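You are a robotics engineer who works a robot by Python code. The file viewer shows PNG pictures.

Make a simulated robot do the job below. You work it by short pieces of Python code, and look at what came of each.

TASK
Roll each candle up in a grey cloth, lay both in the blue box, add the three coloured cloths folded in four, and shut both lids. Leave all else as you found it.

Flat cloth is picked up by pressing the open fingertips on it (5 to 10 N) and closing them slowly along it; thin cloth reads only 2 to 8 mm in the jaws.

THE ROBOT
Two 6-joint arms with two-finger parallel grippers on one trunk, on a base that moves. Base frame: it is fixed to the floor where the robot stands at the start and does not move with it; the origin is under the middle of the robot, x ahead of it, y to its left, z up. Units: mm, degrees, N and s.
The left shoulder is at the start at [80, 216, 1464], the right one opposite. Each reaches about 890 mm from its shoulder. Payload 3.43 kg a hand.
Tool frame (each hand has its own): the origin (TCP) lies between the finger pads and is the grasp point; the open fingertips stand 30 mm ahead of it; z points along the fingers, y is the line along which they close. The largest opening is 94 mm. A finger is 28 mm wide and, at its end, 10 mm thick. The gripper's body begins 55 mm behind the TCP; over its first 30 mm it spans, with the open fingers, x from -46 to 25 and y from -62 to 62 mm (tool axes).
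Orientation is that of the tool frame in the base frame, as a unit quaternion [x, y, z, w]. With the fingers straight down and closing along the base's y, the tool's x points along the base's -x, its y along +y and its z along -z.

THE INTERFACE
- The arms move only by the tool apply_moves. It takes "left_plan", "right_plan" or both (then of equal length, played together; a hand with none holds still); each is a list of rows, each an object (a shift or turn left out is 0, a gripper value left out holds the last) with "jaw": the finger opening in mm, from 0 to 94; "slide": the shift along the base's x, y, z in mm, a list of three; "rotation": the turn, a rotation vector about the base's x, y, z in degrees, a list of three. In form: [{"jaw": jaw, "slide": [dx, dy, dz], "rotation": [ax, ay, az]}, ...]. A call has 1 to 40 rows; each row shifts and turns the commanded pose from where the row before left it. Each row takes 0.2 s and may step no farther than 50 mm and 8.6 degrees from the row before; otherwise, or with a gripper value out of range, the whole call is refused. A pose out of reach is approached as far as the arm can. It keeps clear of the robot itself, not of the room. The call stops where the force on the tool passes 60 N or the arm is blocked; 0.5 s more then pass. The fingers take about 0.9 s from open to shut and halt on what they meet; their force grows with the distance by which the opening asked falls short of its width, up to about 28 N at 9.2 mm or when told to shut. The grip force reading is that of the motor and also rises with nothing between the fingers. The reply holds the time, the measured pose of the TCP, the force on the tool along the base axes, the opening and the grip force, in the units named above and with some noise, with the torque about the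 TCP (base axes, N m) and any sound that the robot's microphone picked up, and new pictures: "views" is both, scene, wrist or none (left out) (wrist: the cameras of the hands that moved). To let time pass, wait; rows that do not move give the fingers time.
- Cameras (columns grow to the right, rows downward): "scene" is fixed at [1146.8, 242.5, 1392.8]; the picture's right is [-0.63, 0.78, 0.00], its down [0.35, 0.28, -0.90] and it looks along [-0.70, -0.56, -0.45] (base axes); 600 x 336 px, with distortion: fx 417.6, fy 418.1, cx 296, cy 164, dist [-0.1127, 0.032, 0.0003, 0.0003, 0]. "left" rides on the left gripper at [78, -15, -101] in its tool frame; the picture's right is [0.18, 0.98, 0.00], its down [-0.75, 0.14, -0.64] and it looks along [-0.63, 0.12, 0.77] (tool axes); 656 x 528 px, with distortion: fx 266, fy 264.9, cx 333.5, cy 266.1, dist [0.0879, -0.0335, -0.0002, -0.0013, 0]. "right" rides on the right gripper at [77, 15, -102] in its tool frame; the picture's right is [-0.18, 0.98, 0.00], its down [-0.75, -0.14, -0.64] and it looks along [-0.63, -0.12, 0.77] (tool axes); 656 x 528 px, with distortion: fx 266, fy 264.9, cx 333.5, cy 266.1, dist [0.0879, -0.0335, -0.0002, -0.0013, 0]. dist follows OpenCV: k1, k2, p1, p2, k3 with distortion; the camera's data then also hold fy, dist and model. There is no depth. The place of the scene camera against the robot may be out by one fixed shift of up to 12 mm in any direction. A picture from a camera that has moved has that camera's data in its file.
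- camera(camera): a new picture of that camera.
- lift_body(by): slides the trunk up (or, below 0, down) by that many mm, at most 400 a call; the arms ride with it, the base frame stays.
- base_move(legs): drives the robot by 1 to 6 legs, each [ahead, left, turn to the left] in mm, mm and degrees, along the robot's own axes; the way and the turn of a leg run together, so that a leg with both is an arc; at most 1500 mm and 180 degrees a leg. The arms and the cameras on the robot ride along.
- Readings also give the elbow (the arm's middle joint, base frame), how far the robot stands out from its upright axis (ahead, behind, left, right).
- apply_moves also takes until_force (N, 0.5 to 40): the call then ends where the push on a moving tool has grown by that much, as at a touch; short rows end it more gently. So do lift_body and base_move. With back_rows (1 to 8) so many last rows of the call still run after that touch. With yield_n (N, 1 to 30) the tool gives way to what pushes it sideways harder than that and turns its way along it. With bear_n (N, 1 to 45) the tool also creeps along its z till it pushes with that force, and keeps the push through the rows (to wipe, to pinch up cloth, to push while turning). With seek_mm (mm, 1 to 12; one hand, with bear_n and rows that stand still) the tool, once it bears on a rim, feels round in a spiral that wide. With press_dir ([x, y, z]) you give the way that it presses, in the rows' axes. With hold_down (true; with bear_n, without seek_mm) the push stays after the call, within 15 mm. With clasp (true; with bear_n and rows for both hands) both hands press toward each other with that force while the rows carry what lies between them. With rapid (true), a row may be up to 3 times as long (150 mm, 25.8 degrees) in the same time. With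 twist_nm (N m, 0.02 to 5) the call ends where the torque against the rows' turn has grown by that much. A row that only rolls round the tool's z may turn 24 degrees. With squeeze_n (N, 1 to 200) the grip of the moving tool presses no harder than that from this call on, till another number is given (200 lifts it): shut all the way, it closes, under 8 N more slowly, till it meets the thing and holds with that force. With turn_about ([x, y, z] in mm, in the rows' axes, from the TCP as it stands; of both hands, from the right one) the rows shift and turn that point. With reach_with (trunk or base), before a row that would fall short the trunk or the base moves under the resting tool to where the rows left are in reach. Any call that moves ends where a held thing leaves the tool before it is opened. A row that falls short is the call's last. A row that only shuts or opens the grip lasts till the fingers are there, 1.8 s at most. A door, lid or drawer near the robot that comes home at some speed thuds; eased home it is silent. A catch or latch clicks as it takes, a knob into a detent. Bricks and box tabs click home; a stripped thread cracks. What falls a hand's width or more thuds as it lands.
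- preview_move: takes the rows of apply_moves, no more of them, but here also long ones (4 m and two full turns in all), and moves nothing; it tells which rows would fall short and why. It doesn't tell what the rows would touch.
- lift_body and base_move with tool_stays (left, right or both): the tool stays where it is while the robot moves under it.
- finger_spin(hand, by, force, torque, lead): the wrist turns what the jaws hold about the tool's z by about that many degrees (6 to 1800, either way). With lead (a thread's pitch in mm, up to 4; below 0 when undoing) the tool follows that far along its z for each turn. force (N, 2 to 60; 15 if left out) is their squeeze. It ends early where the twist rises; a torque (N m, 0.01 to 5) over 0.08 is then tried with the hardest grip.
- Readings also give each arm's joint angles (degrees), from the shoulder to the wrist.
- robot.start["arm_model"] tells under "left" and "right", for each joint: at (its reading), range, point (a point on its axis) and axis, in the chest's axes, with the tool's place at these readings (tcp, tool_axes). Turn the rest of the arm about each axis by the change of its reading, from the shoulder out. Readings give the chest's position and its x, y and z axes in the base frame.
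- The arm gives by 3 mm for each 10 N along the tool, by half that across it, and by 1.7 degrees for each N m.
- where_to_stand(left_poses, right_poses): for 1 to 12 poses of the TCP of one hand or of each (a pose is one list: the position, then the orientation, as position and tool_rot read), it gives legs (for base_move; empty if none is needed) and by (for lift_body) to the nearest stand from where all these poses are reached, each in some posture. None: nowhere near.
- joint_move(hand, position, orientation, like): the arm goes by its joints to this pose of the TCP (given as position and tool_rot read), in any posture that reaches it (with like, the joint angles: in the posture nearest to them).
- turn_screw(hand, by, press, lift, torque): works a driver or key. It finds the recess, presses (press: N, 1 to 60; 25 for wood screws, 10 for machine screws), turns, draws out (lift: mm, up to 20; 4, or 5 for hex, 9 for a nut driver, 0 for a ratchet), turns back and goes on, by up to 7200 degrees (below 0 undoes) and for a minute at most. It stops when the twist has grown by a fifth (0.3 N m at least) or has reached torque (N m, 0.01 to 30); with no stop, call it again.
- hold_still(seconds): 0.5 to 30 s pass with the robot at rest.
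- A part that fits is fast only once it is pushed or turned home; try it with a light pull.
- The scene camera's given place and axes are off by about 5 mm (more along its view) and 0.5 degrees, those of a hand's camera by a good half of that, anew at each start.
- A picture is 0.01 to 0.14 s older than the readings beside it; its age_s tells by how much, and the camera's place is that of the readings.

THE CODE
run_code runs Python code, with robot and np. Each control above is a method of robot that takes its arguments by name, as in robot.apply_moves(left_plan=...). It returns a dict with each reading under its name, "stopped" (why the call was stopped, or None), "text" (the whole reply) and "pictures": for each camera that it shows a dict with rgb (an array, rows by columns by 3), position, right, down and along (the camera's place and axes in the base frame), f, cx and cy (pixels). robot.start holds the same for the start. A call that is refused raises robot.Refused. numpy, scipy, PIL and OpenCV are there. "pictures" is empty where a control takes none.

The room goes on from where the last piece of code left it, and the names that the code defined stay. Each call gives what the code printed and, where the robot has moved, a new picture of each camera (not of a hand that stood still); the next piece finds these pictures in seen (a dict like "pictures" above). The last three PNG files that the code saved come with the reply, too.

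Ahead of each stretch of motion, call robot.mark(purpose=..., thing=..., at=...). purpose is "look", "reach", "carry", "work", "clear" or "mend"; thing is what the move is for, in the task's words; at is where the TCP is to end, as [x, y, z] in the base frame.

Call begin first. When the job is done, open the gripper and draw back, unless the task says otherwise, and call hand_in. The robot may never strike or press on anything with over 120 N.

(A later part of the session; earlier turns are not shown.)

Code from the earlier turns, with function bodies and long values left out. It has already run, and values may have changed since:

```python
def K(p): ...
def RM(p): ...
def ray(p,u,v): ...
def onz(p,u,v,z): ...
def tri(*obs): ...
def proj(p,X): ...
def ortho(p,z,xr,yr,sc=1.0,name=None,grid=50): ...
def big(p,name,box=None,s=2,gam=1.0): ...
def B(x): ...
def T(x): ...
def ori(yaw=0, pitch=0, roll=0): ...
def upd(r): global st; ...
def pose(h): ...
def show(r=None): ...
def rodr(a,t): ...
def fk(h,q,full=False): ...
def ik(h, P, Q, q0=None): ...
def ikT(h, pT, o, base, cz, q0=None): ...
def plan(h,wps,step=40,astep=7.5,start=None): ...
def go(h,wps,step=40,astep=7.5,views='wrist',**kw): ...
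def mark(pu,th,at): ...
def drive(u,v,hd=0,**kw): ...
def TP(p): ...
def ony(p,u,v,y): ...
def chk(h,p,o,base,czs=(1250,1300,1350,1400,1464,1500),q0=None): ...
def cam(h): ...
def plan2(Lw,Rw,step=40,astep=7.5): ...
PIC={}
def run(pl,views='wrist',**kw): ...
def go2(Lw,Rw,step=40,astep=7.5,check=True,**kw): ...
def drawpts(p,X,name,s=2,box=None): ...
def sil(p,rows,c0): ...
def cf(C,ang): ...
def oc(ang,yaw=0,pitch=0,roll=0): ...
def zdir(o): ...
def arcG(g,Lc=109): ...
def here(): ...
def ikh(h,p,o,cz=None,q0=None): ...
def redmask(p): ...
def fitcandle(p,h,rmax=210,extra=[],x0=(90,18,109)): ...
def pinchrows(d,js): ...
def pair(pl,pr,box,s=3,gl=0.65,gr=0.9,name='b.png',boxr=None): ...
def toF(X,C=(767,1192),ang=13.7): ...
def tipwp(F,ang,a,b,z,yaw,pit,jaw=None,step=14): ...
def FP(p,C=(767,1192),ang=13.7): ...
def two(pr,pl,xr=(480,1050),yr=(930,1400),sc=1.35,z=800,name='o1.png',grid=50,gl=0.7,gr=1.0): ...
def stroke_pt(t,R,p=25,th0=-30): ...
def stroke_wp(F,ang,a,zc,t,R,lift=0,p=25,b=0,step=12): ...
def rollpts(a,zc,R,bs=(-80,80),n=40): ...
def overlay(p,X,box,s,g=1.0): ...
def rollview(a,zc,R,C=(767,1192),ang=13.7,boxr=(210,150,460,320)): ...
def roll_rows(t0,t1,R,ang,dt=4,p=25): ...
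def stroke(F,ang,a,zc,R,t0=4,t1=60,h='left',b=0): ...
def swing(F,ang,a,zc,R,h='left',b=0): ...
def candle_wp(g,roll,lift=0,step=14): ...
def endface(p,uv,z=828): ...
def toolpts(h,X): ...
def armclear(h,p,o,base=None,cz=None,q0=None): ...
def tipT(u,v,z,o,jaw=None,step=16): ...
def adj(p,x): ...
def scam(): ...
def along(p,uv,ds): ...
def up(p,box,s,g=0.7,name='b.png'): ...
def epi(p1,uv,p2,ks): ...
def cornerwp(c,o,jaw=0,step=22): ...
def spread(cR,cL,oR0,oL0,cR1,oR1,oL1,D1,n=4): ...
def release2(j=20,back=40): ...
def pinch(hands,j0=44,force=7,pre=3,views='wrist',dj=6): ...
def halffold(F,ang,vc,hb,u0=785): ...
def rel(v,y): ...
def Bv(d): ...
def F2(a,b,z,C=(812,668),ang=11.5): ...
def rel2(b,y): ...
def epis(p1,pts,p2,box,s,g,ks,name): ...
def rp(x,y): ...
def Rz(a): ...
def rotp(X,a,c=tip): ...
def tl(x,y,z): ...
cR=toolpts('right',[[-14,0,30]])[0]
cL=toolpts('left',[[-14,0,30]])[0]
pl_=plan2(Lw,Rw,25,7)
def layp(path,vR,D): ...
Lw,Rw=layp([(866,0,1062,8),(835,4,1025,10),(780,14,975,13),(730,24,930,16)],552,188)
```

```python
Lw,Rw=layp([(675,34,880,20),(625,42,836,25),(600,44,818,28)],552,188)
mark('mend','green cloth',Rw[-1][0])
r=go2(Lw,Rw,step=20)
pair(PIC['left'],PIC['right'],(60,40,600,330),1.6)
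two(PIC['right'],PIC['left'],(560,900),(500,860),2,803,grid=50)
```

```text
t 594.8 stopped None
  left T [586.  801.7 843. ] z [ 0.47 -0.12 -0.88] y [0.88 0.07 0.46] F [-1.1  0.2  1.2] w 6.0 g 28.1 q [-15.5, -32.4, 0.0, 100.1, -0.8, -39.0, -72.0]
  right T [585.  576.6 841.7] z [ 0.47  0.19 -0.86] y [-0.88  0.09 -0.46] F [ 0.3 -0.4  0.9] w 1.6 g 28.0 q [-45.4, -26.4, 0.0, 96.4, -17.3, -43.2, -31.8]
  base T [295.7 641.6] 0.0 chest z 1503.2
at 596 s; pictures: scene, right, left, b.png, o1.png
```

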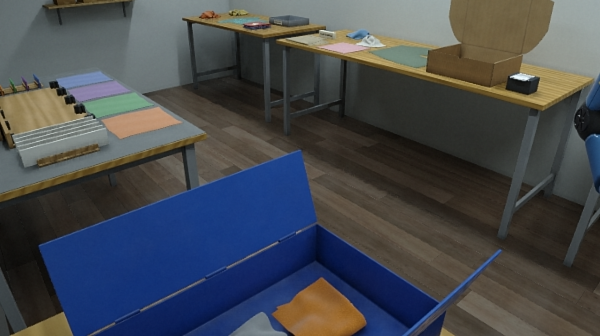

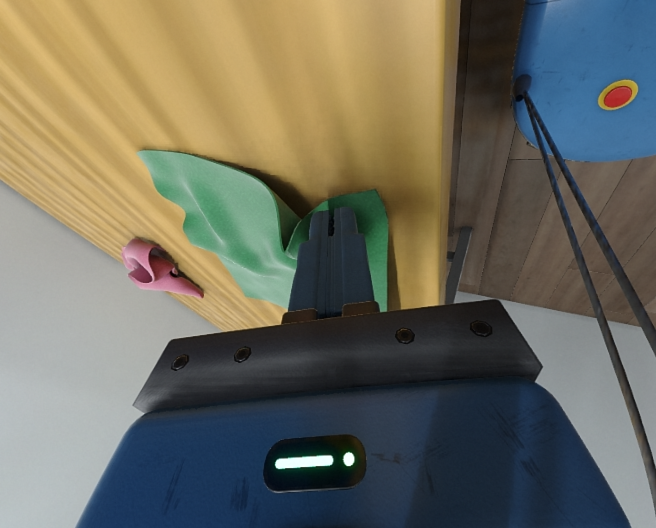

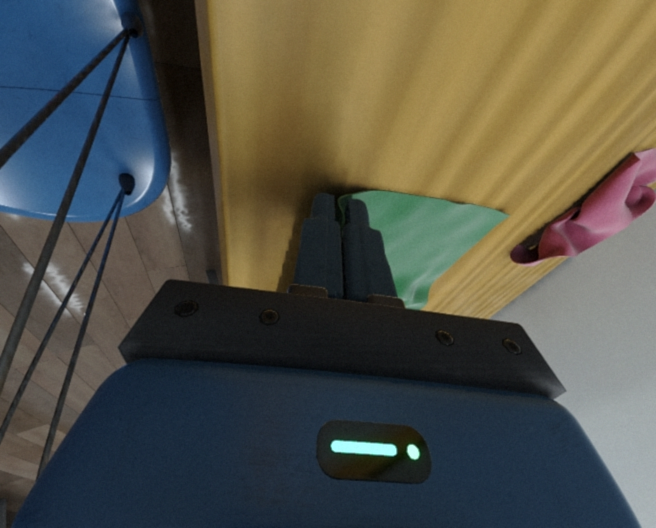

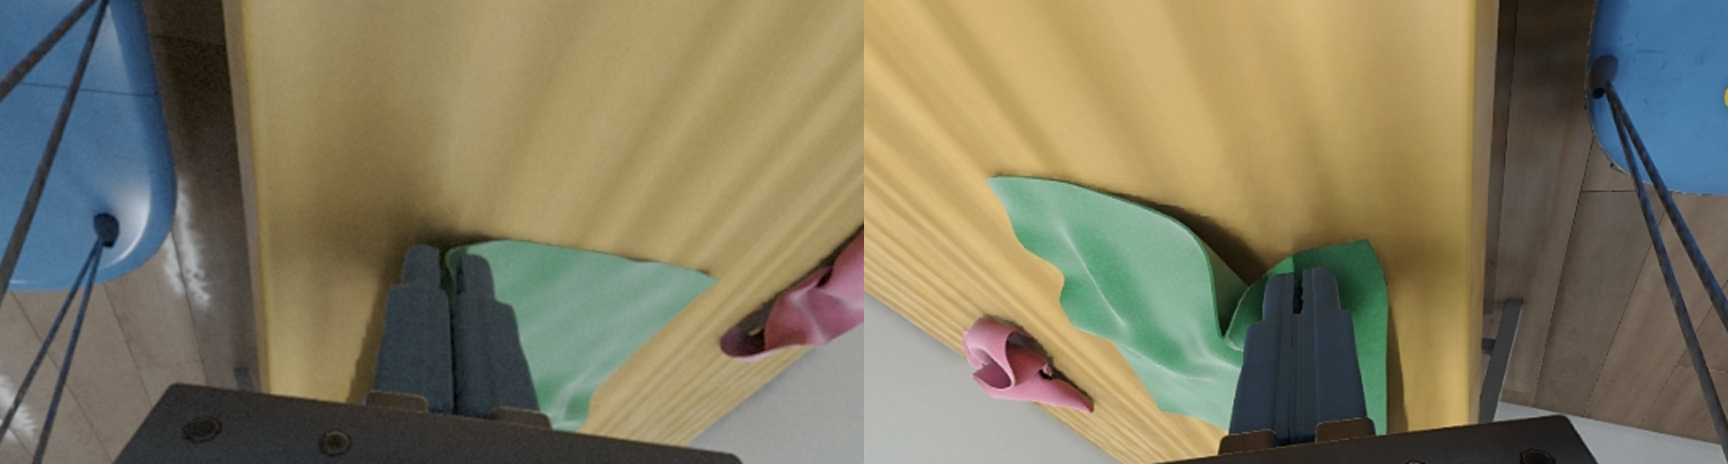

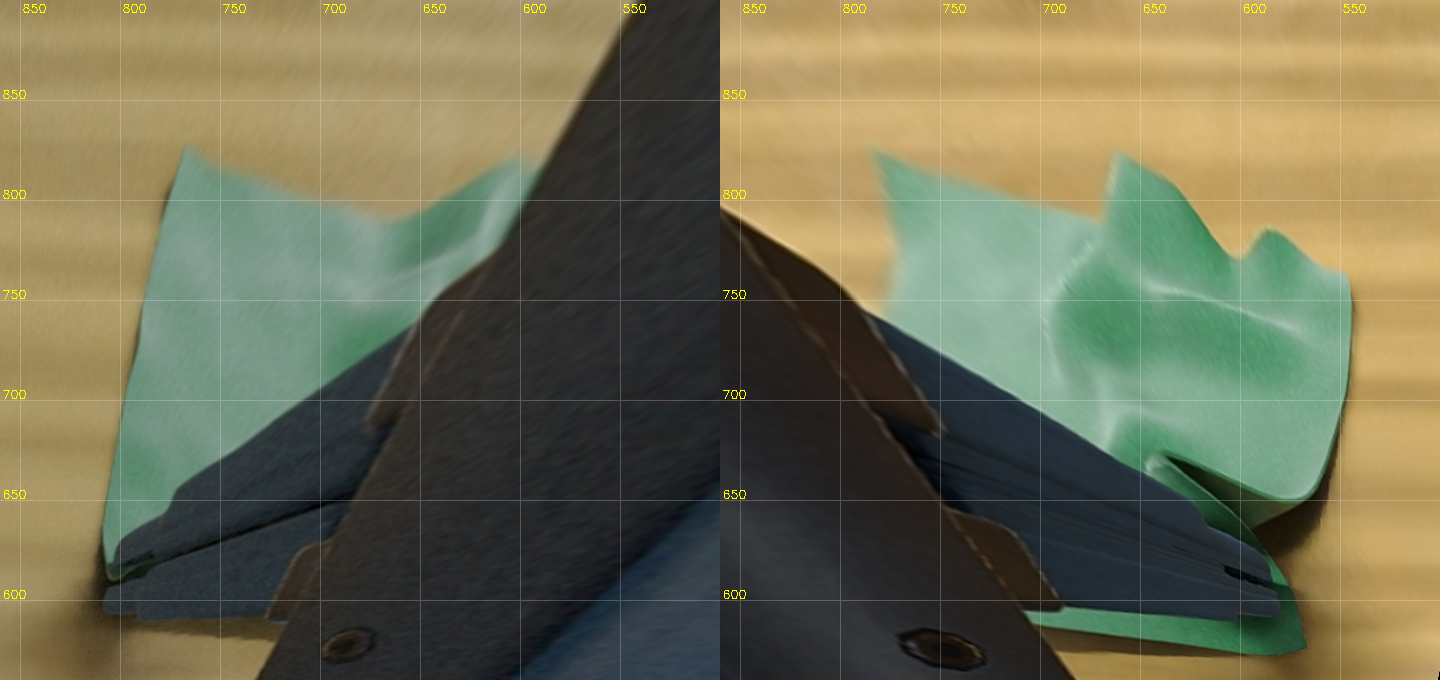

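```python
P,Q=pose('left');p_=T(P);z_=zdir(Q)
Lw=[(p_+[0,0,1],None,20),(p_+[0,0,2],None,20),(p_+[0,0,3],None,20),(p_-38*z_,None,20,13),([640,760,925],ori(-90,14),20),([745,585,905],ori(-90),14)]
mark('mend','green cloth pleat',[745,570,832])
r=go2(Lw,None,step=32)
pl=PIC['left'];pr=cam('right')
two(pr,pl,(560,900),(480,840),2,803,grid=50)
```

```text
t 601.2 stopped None
  left T [745.5 585.  903.9] z [-0. -0. -1.] y [ 1.  0. -0.] F [0.4 0.1 1.6] w 13.9 g 0.0 q [-36.6, 17.2, 0.0, 68.9, 0.0, -86.1, -53.5]
  right T [585.9 576.2 841.6] z [ 0.47  0.19 -0.86] y [-0.88  0.09 -0.46] F [ 0.3 -0.4  1.2] w 1.6 g 27.7 q [-45.3, -26.4, 0.0, 96.4, -17.3, -43.2, -31.9]
  base T [295.7 641.6] 0.0 chest z 1503.2
at 601 s; pictures: scene, left, o1.png
```

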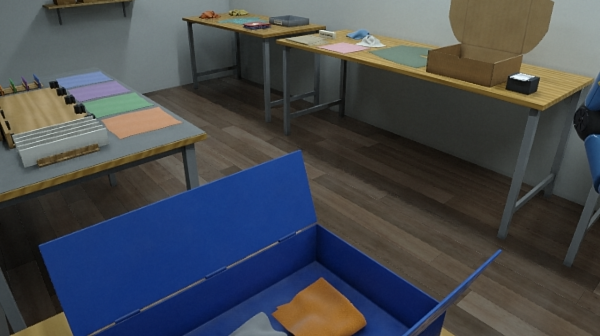

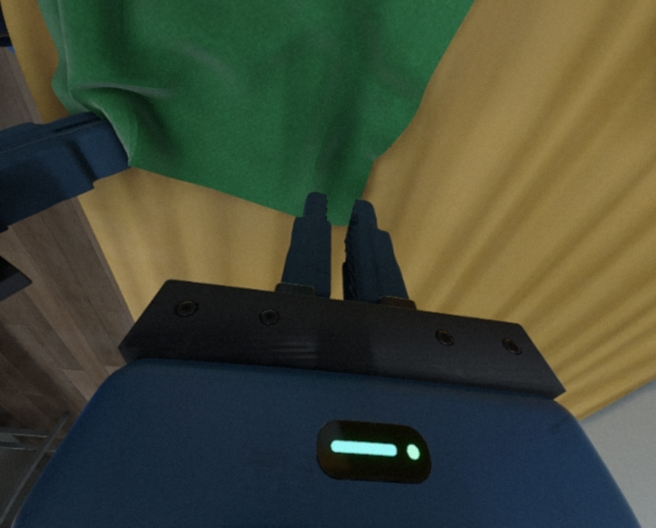

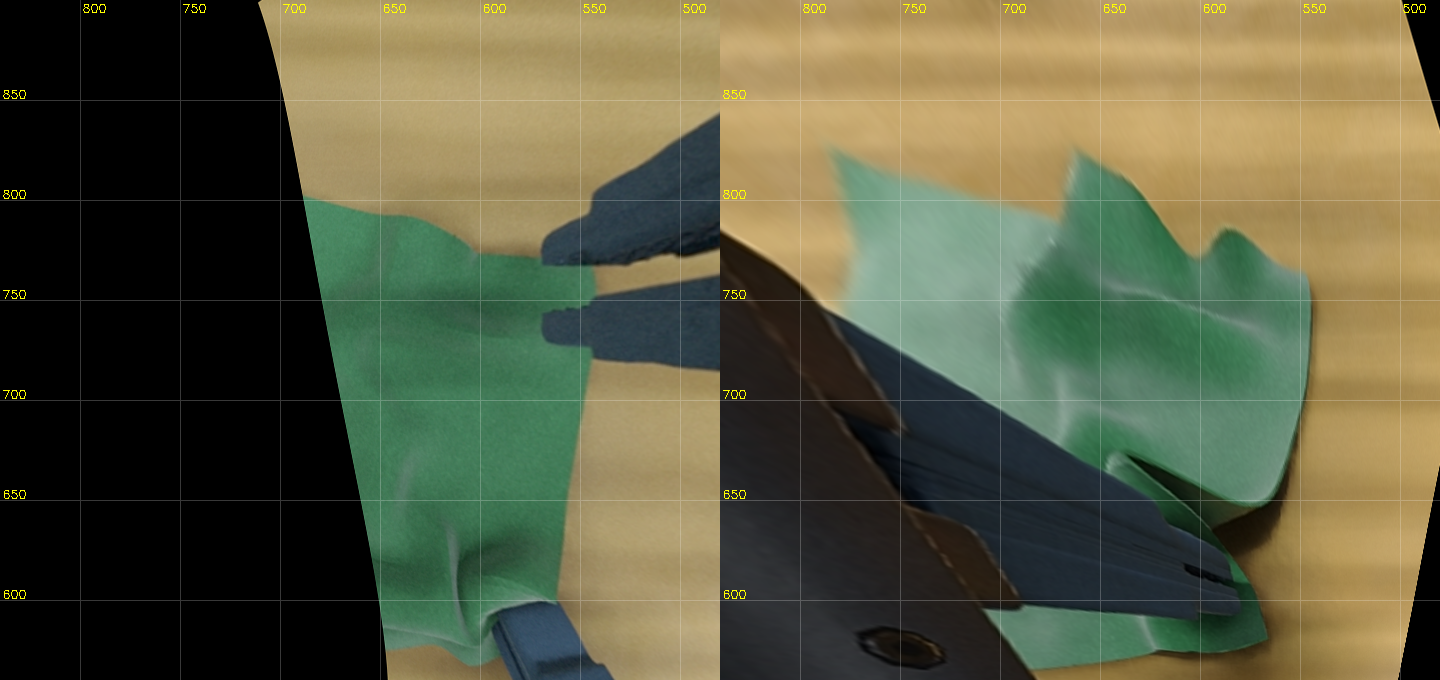

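```python
r=go2([([745,563,870],None,14),([745,563,835],None,14,14)],None,step=25,views='none')
r=run(dict(left_plan=[dict(jaw=14)]*3),bear_n=6,hold_down=True,views='none')
P,Q=pose('right');p_=T(P)
r=go2(None,[(p_+[-46,-2,0],None,0,9)])
pl=cam('left');pr=PIC['right']
two(pr,pl,(500,860),(480,840),2,803,grid=50)
```

```text
t 602.6 stopped None
  left T [744.6 563.1 835.5] z [ 0. -0. -1.] y [1. 0. 0.] F [-1.  -0.3  0.6] w 13.9 g 0.1 q [-38.8, 25.1, 0.0, 43.6, 0.1, -68.6, -51.3]
  right T [585.6 576.4 841.8] z [ 0.47  0.19 -0.86] y [-0.88  0.09 -0.46] F [0.5 0.2 1.2] w 1.6 g 27.8 q [-45.3, -26.4, 0.0, 96.4, -17.3, -43.2, -31.9]
  base T [295.7 641.6] 0.0 chest z 1503.2
t 603.4 stopped None
  left T [744.6 563.2 831.8] z [ 0. -0. -1.] y [1. 0. 0.] F [-1.   0.4  6.4] w 13.9 g 0.0 q [-38.8, 25.8, 0.0, 41.6, 0.1, -67.1, -51.3]
  right T [584.9 576.7 842.1] z [ 0.47  0.19 -0.86] y [-0.88  0.09 -0.46] F [0.4 0.2 1.1] w 1.6 g 28.6 q [-45.3, -26.4, 0.0, 96.4, -17.3, -43.2, -31.9]
  base T [295.7 641.6] 0.0 chest z 1503.3
t 605.1 stopped None
  left T [742.9 563.6 831.8] z [-0. -0. -1.] y [ 1.  0. -0.] F [-5.7  1.3  7.6] w 13.7 g 0.1 q [-38.8, 25.6, 0.0, 42.0, 0.2, -67.6, -51.3]
  right T [541.7 574.4 841.7] z [ 0.47  0.18 -0.86] y [-0.88  0.1  -0.46] F [ 6.8 -2.8 -0.5] w 1.6 g 28.0 q [-59.1, -30.3, 0.0, 98.3, -25.8, -46.1, -13.2]
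  base T [295.8 641.6] 0.0 chest z 1503.2
at 605 s; pictures: scene, right, left, o1.png
```

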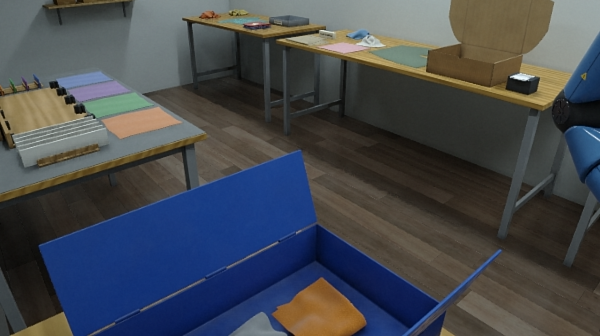

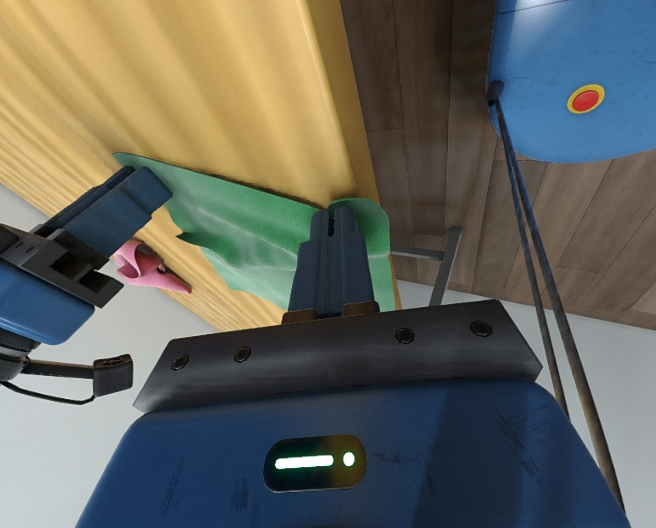

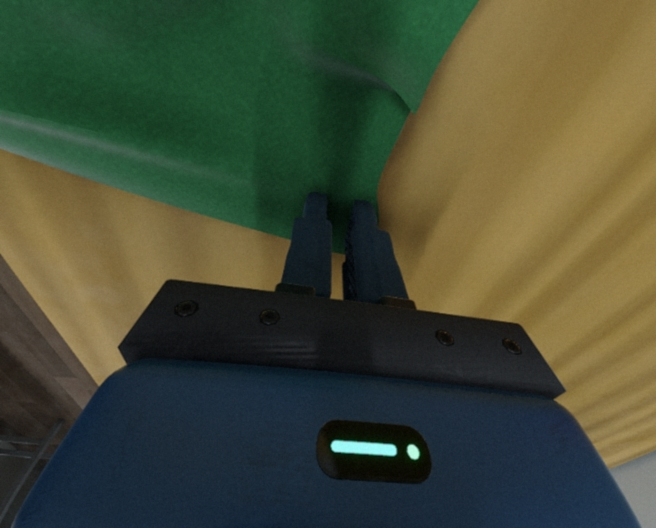

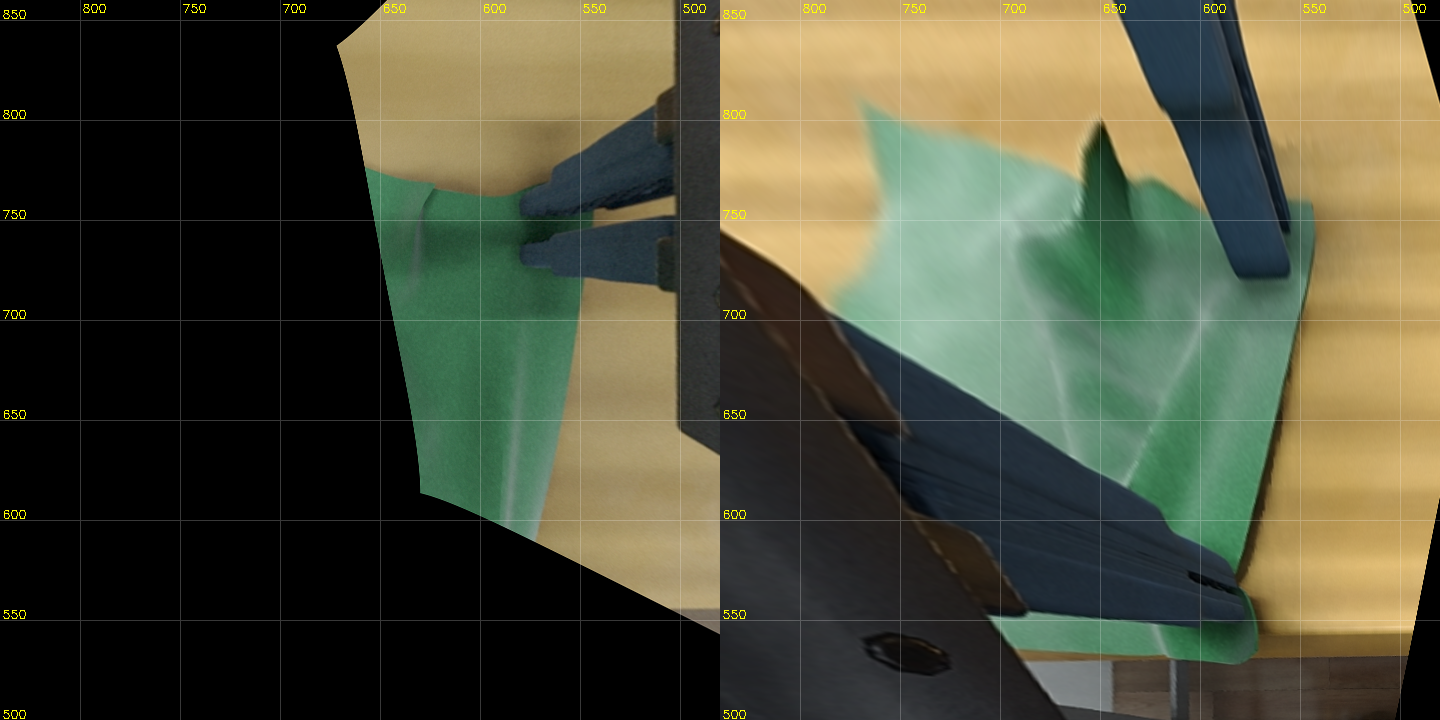

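```python
P,Q=pose('right');p_=T(P);z_=zdir(Q)
r=go2(None,[(p_+[4,0,0],None,20),(p_+[4,0,1],None,20),(p_+[4,0,2],None,20),(p_+[4,0,0]-40*z_+[0,0,10],None,20,14)],views='none',check=False)
r=run(dict(left_plan=[dict(slide=Bv([11,-3,0]))]*6),bear_n=4,views='none')
mark('reach','green cloth',[700,590,925])
Lw=[([810,548,860],None,14,14),([770,690,915],ori(-90),44),([705,745,925],ori(-90),44)]
Rw=[None,([600,570,915],ori(90,10),44),([700,585,925],ori(90),44)]
r=go2(Lw,Rw,step=32)
two(PIC['right'],PIC['left'],(540,880),(490,840),2,802,grid=50)
```

```text
t 607.2 stopped None
  left T [744.3 563.1 831.8] z [ 0. -0. -1.] y [1. 0. 0.] F [-1.7  0.9  6.2] w 13.9 g 0.1 q [-38.8, 25.7, 0.0, 41.7, 0.1, -67.2, -51.3]
  right T [530.2 569.8 873. ] z [ 0.47  0.18 -0.86] y [-0.88  0.1  -0.46] F [-1.  -0.8 -0.9] w 19.6 g 0.1 q [-62.4, -33.9, 0.0, 106.1, -25.4, -51.2, -12.0]
  base T [295.7 641.6] 0.0 chest z 1503.2
t 608.4 stopped None
  left T [778.3 554.6 832. ] z [ 0. -0. -1.] y [1. 0. 0.] F [-1.  -0.   2.5] w 13.9 g 0.1 q [-37.1, 40.5, 0.0, 14.1, 0.1, -54.4, -53.0]
  right T [531.  569.2 872.7] z [ 0.47  0.18 -0.86] y [-0.88  0.1  -0.46] F [-0.3 -2.1 -0.7] w 19.6 g 0.1 q [-62.4, -33.9, 0.0, 106.1, -25.4, -51.3, -12.0]
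  base T [295.7 641.6] 0.0 chest z 1503.1
PREVIEW: left hand would fall short: row 1 (row 1: the arm is stretched; short by 10.0 mm and 0.0 degrees; another posture of the arm reaches the last pose; with reach_with the robot looks for a place from which the rows are in reach)
at 608 s; pictures: scene, right, left, o1.png
```

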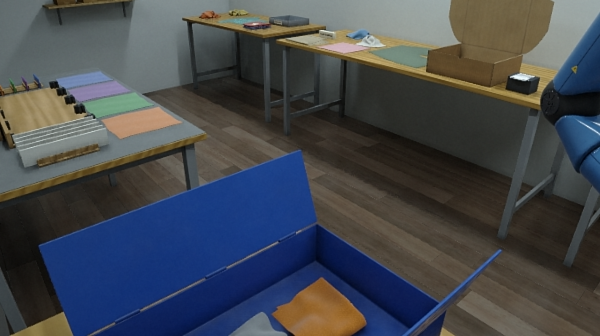

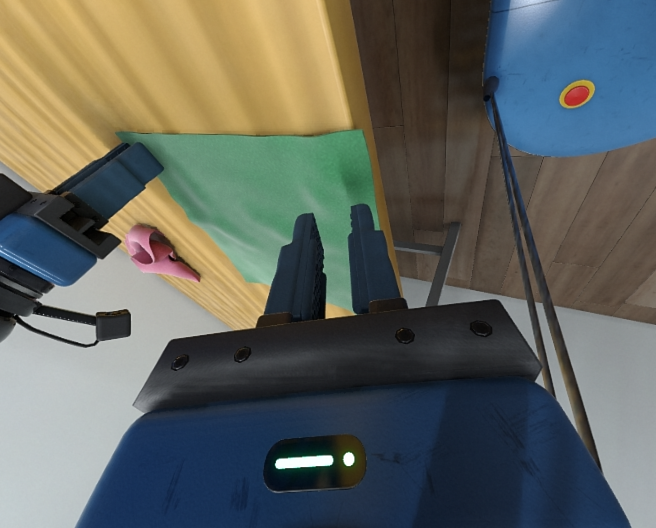

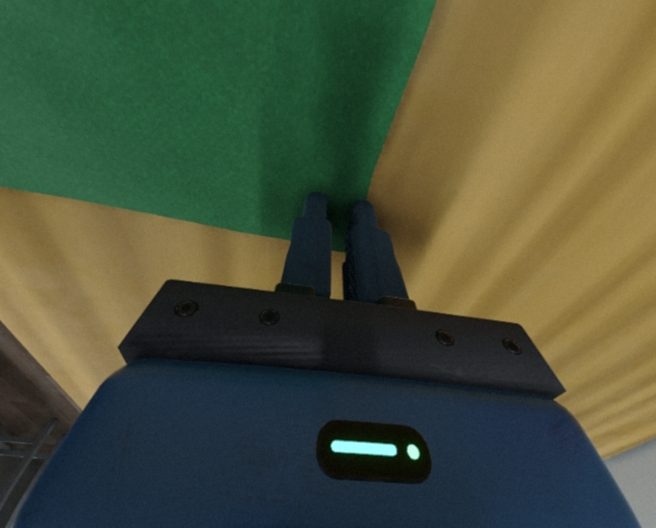

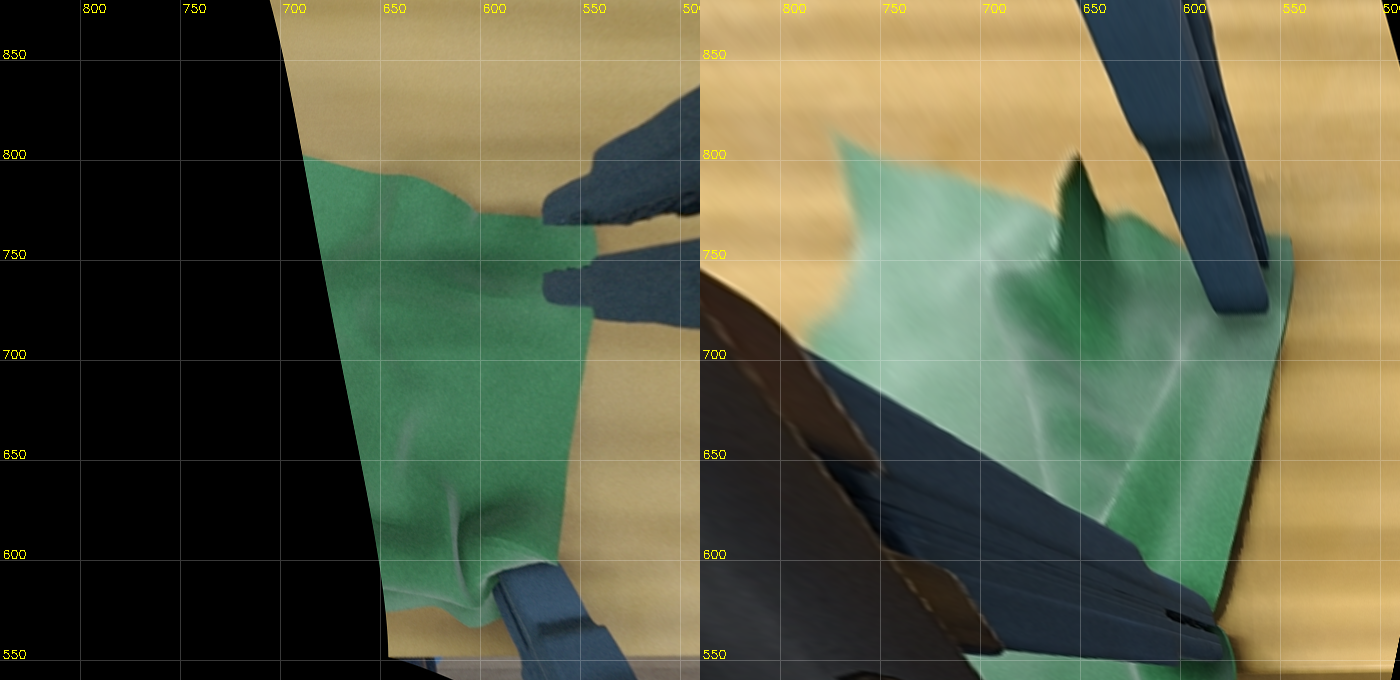

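```python
Lw=[([775,557,860],None,14,14),([740,690,915],ori(-90),44),([680,740,925],ori(-90),44)]
Rw=[None,([590,570,915],ori(90,12),44),([675,590,925],ori(90),44)]
r=go2(Lw,Rw,step=32)
two(PIC['right'],PIC['left'],(520,860),(490,840),2,802,grid=50)
```

```text
t 611.8 stopped None
  left T [679.6 739.8 924.2] z [ 0. -0. -1.] y [1. 0. 0.] F [-0.7  0.4  1.6] w 43.9 g 0.0 q [-21.3, -5.2, 0.0, 100.1, 0.1, -94.7, -68.8]
  right T [674.9 591.9 925.2] z [-0. -0. -1.] y [-1. -0.  0.] F [ 0.9 -0.3  0.7] w 43.6 g 0.0 q [-29.1, -2.6, 0.0, 97.6, 0.0, -95.1, -61.0]
  base T [295.7 641.6] 0.0 chest z 1503.2
at 612 s; pictures: scene, right, left, o1.png
```

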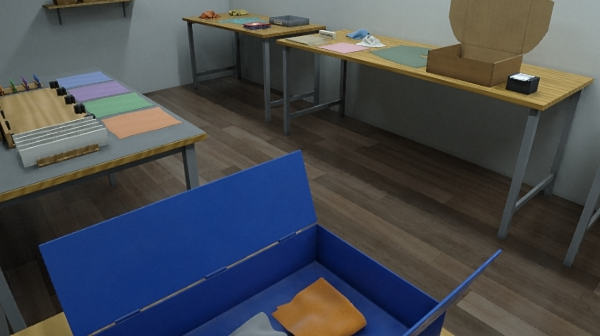

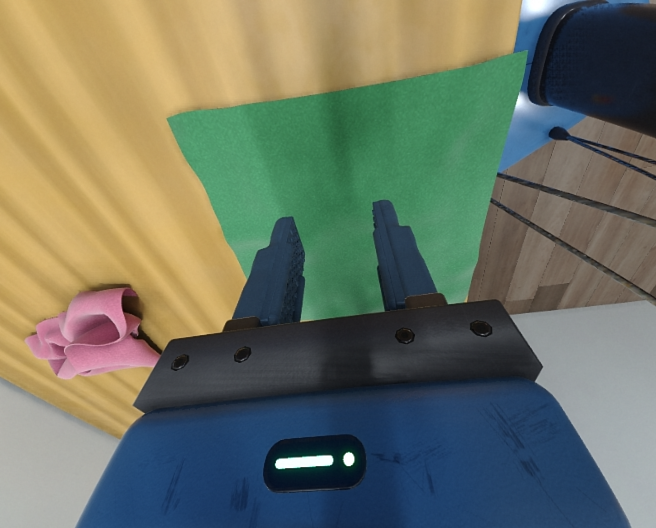

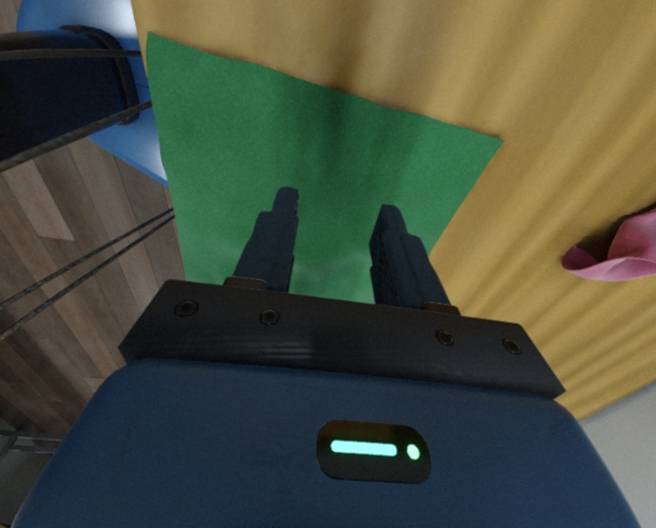

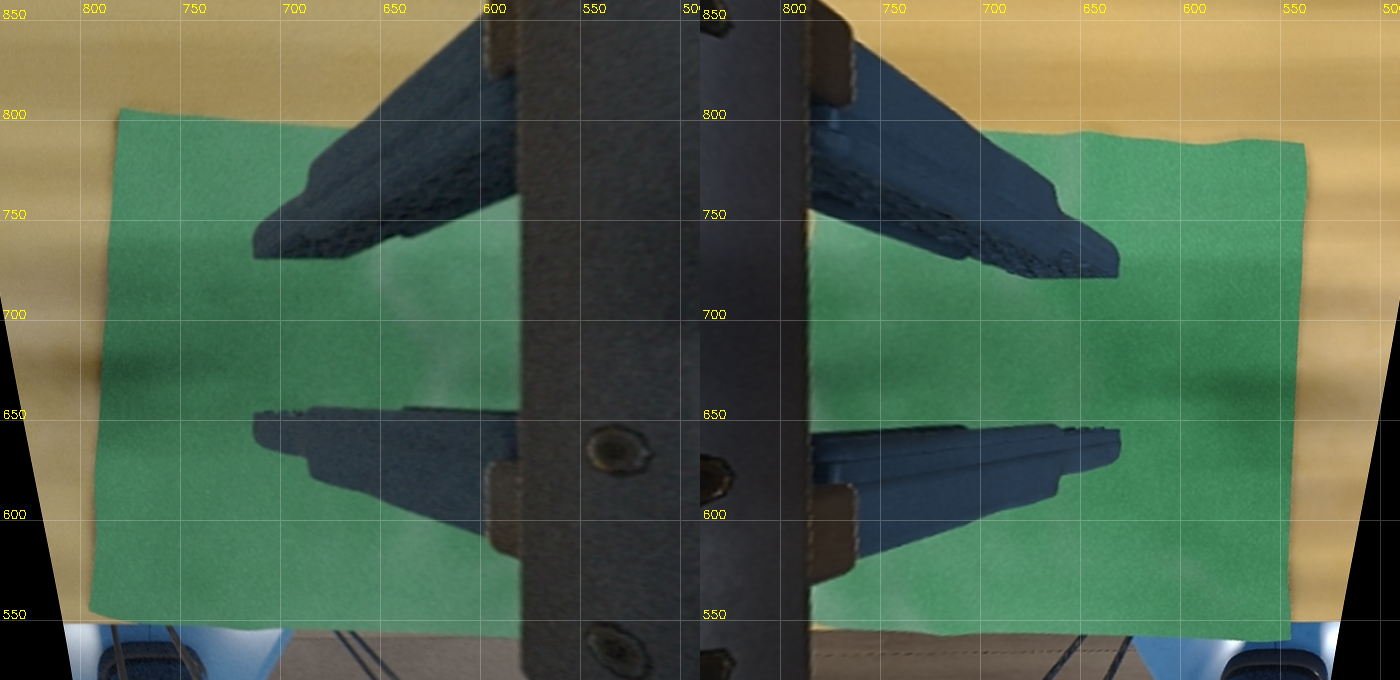

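```python
def mkF(C,ang):
    t=np.radians(ang);return lambda a,b,z: np.array([C[0]+a*np.cos(t)-b*np.sin(t),C[1]+a*np.sin(t)+b*np.cos(t),z])
Fg=mkF((672,664.5),-3.7);ag=-3.7
mark('reach','green cloth',Fg(0,-68,832))
r=go2([(Fg(0,68,870),oc(ag,-90),44),(Fg(0,68,834.5),oc(ag,-90),44,16)],[(Fg(0,-68,870),oc(ag,90),44),(Fg(0,-68,834.5),oc(ag,90),44,16)],step=25,views='none')
r=pinch(['left','right'],j0=44,force=7)
pair(PIC['left'],PIC['right'],(120,40,540,330),1.9)
```

```text
t 613.6 stopped None
  left T [676.4 732.7 834.4] z [-0.01  0.   -1.  ] y [ 1.   -0.06 -0.01] F [-1.3 -1.   0.1] w 43.9 g 0.0 q [-22.7, -2.5, 0.0, 80.9, 0.0, -78.7, -71.0]
  right T [667.5 596.6 834.4] z [-0. -0. -1.] y [-1.    0.06  0.  ] F [ 0.5 -1.2 -0.4] w 43.6 g 0.1 q [-30.4, -0.6, 0.0, 78.9, 0.0, -78.5, -55.7]
  base T [295.7 641.6] 0.0 chest z 1503.2
t 623.2 stopped None
  left T [675.6 731.9 831.4] z [-0.  0. -1.] y [ 1.   -0.07 -0.  ] F [-1.9  1.  10.2] w 2.2 g 27.6 q [-23.0, -2.4, 0.0, 80.1, -0.2, -77.9, -71.0]
  right T [666.1 596.5 831.5] z [ 0. -0. -1.] y [-1.    0.07 -0.  ] F [ 0.1 -2.8  6.3] w 2.2 g 27.8 q [-30.6, -0.6, 0.0, 78.2, -0.2, -77.7, -55.4]
  base T [295.7 641.6] 0.0 chest z 1503.2
at 623 s; pictures: scene, right, left, b.png
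```

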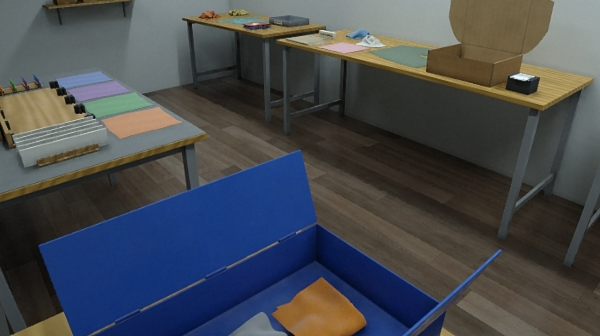

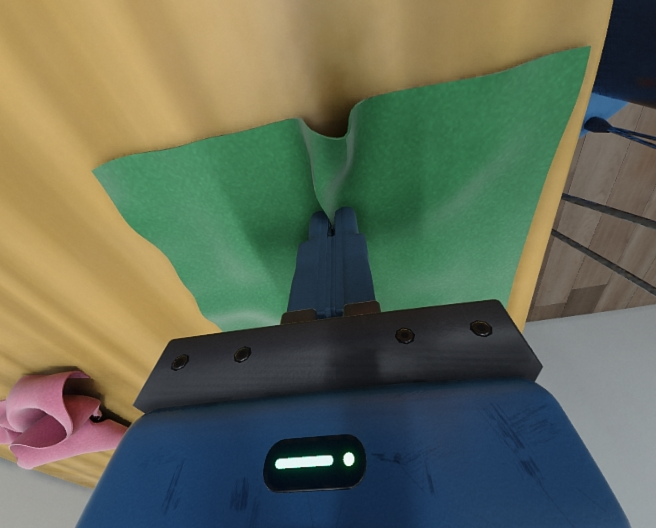

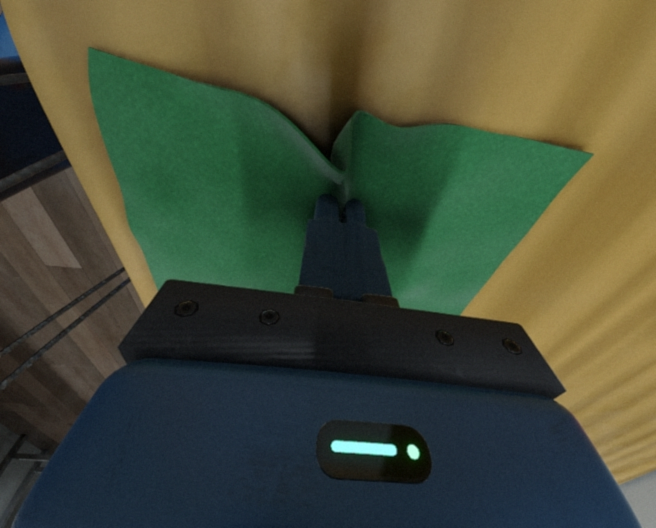

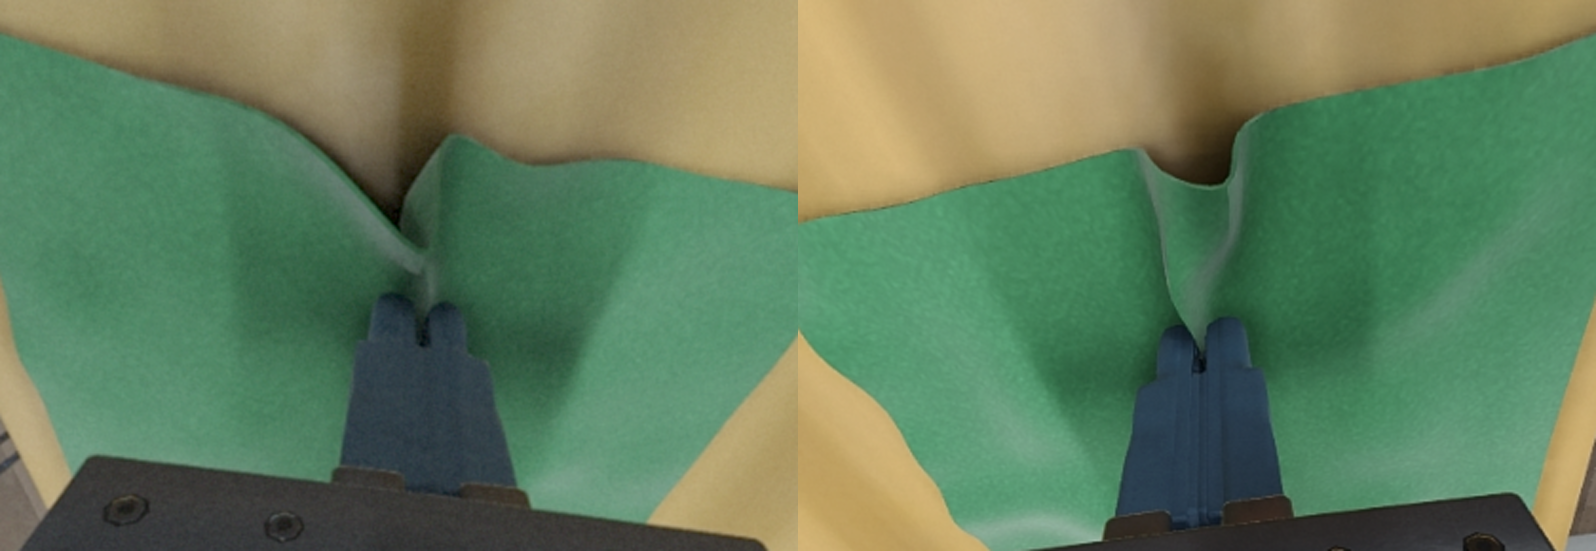

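```python
r=halffold(Fg,ag,645,68,u0=795)
if r:
    pair(PIC['left'],PIC['right'],(120,40,540,330),1.9)
```

```text
t 626.0 stopped None
  left T [794.9 713.2 962.7] z [-0. -0. -1.] y [ 1.  0. -0.] F [-0.7  0.6  0.3] w 2.2 g 28.0 q [-19.1, 13.8, 0.0, 84.2, 0.1, -98.2, -70.8]
  right T [796.2 576.2 962.5] z [-0. -0. -1.] y [-1. -0.  0.] F [-0.9 -2.3 -0.6] w 2.2 g 28.0 q [-19.7, 14.2, 0.0, 83.6, 0.0, -98.0, -70.2]
  base T [295.7 641.6] 0.0 chest z 1503.2
t 630.7 stopped None
  left T [640.5 712.7 839.4] z [ 0.65 -0.   -0.76] y [ 0.76 -0.    0.65] F [-1.5  0.4  1.6] w 2.2 g 28.0 q [-47.9, -19.4, 0.0, 87.4, -41.3, -46.4, -18.8]
  right T [640.  577.  839.7] z [ 0.64  0.01 -0.77] y [-0.77 -0.   -0.64] F [-0.4 -1.   1.7] w 2.2 g 28.4 q [-48.8, -19.0, 0.0, 87.4, -40.7, -47.1, -18.7]
  base T [295.7 641.6] 0.0 chest z 1503.2
at 631 s; pictures: scene, right, left, c.png, b.png
```

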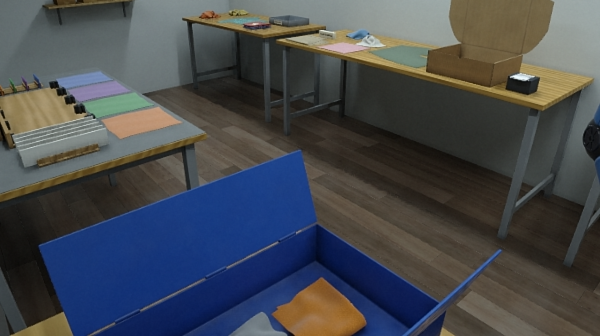

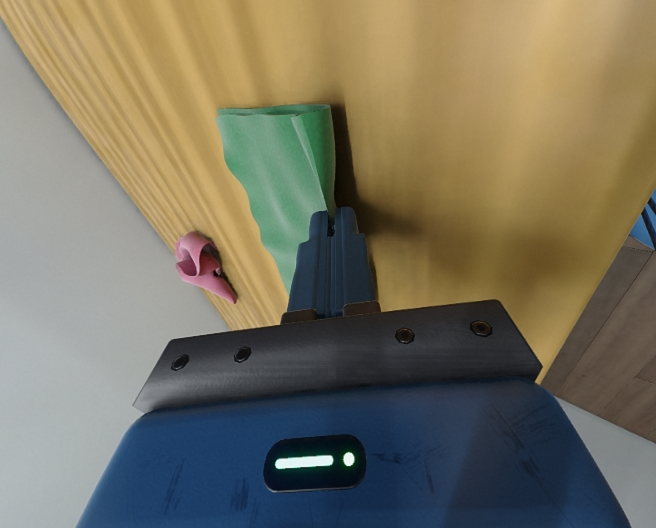

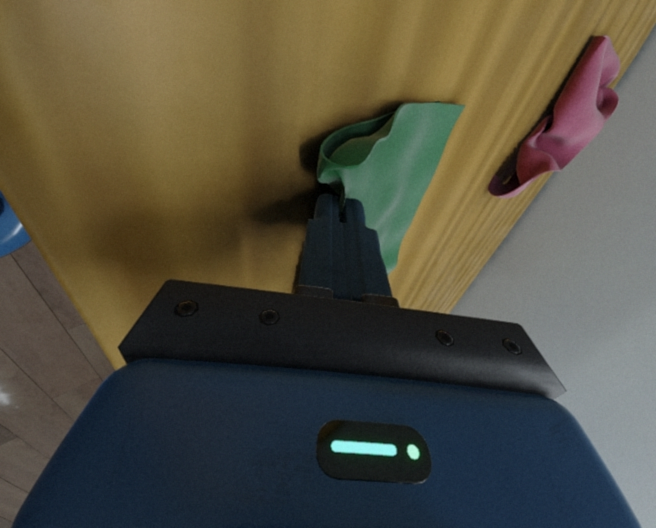

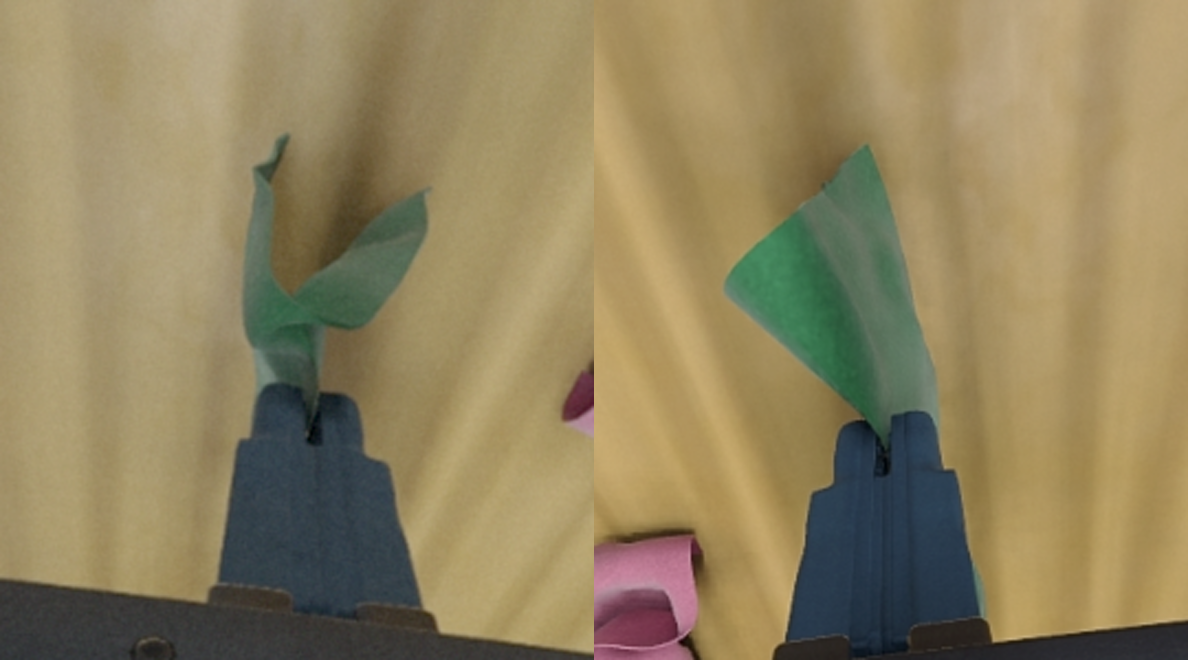

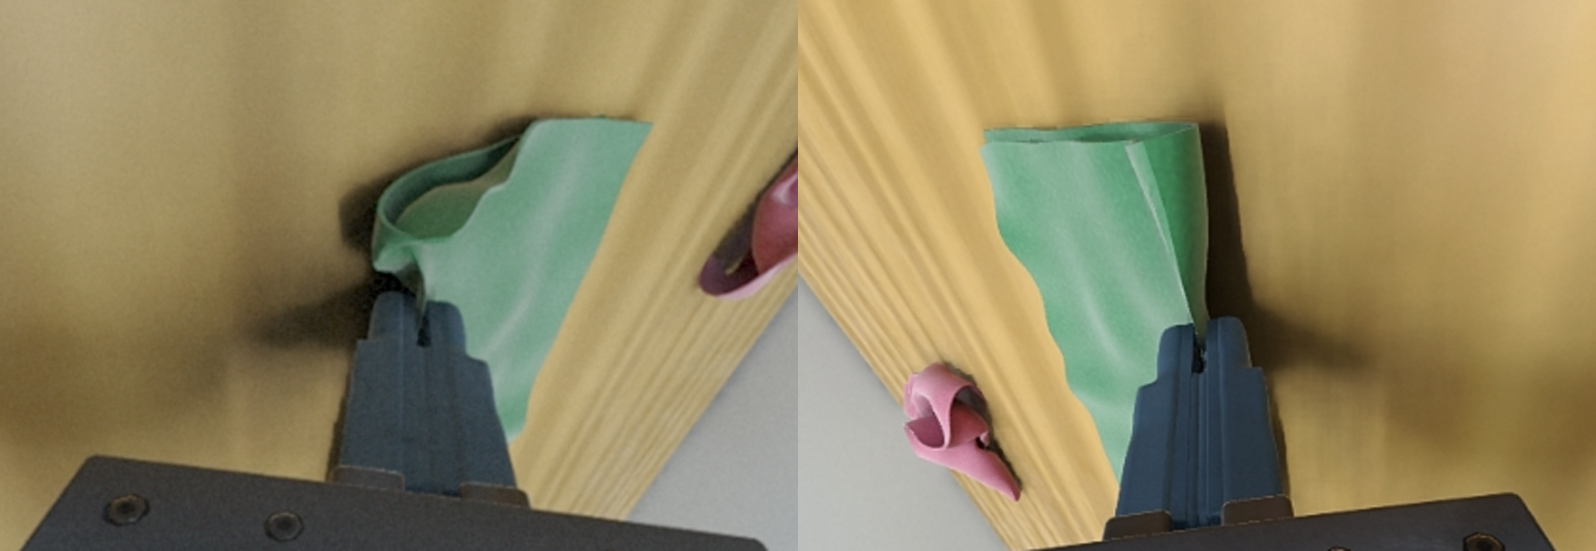

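```python
r=release2(18,38)
mark('reach','green cloth',[705,625,925])
r=go2([([660,770,900],ori(-90,15,-8),60),([705,830,925],ori(-90,0,-15),94)],[([660,590,905],ori(55,18),40),([705,625,925],ori(10),62)],step=30)
if r: two(PIC['right'],PIC['left'],(600,820),(490,800),2.3,806,grid=50)
```

```text
t 632.3 stopped None
  left T [615.6 713.4 868.4] z [ 0.65 -0.   -0.76] y [ 0.76 -0.    0.65] F [-0.8 -0.1  1. ] w 18.1 g 0.1 q [-53.7, -23.9, 0.0, 96.2, -40.4, -53.3, -17.2]
  right T [615.4 577.1 869.4] z [ 0.64  0.   -0.77] y [-0.77  0.   -0.64] F [-0.7 -1.8  1. ] w 18.1 g 0.1 q [-55.0, -23.2, 0.0, 96.0, -40.3, -54.6, -16.3]
  base T [295.7 641.6] 0.0 chest z 1503.1
t 635.5 stopped None
  left T [705.  829.6 925.5] z [-0.01 -0.26 -0.97] y [ 1.   -0.01 -0.  ] F [ 0.  -0.5  1.6] w 94.0 g 0.0 q [4.4, -4.2, 0.0, 98.1, 15.1, -95.2, -93.6]
  right T [704.9 625.4 924.8] z [ 0.  0. -1.] y [-0.17  0.99  0.  ] F [ 0.2 -0.6 -0.1] w 62.2 g 0.1 q [-31.3, 4.2, 0.0, 89.9, 0.0, -94.1, 21.5]
  base T [295.8 641.6] 0.0 chest z 1503.2
at 635 s; pictures: scene, right, left, o1.png
```

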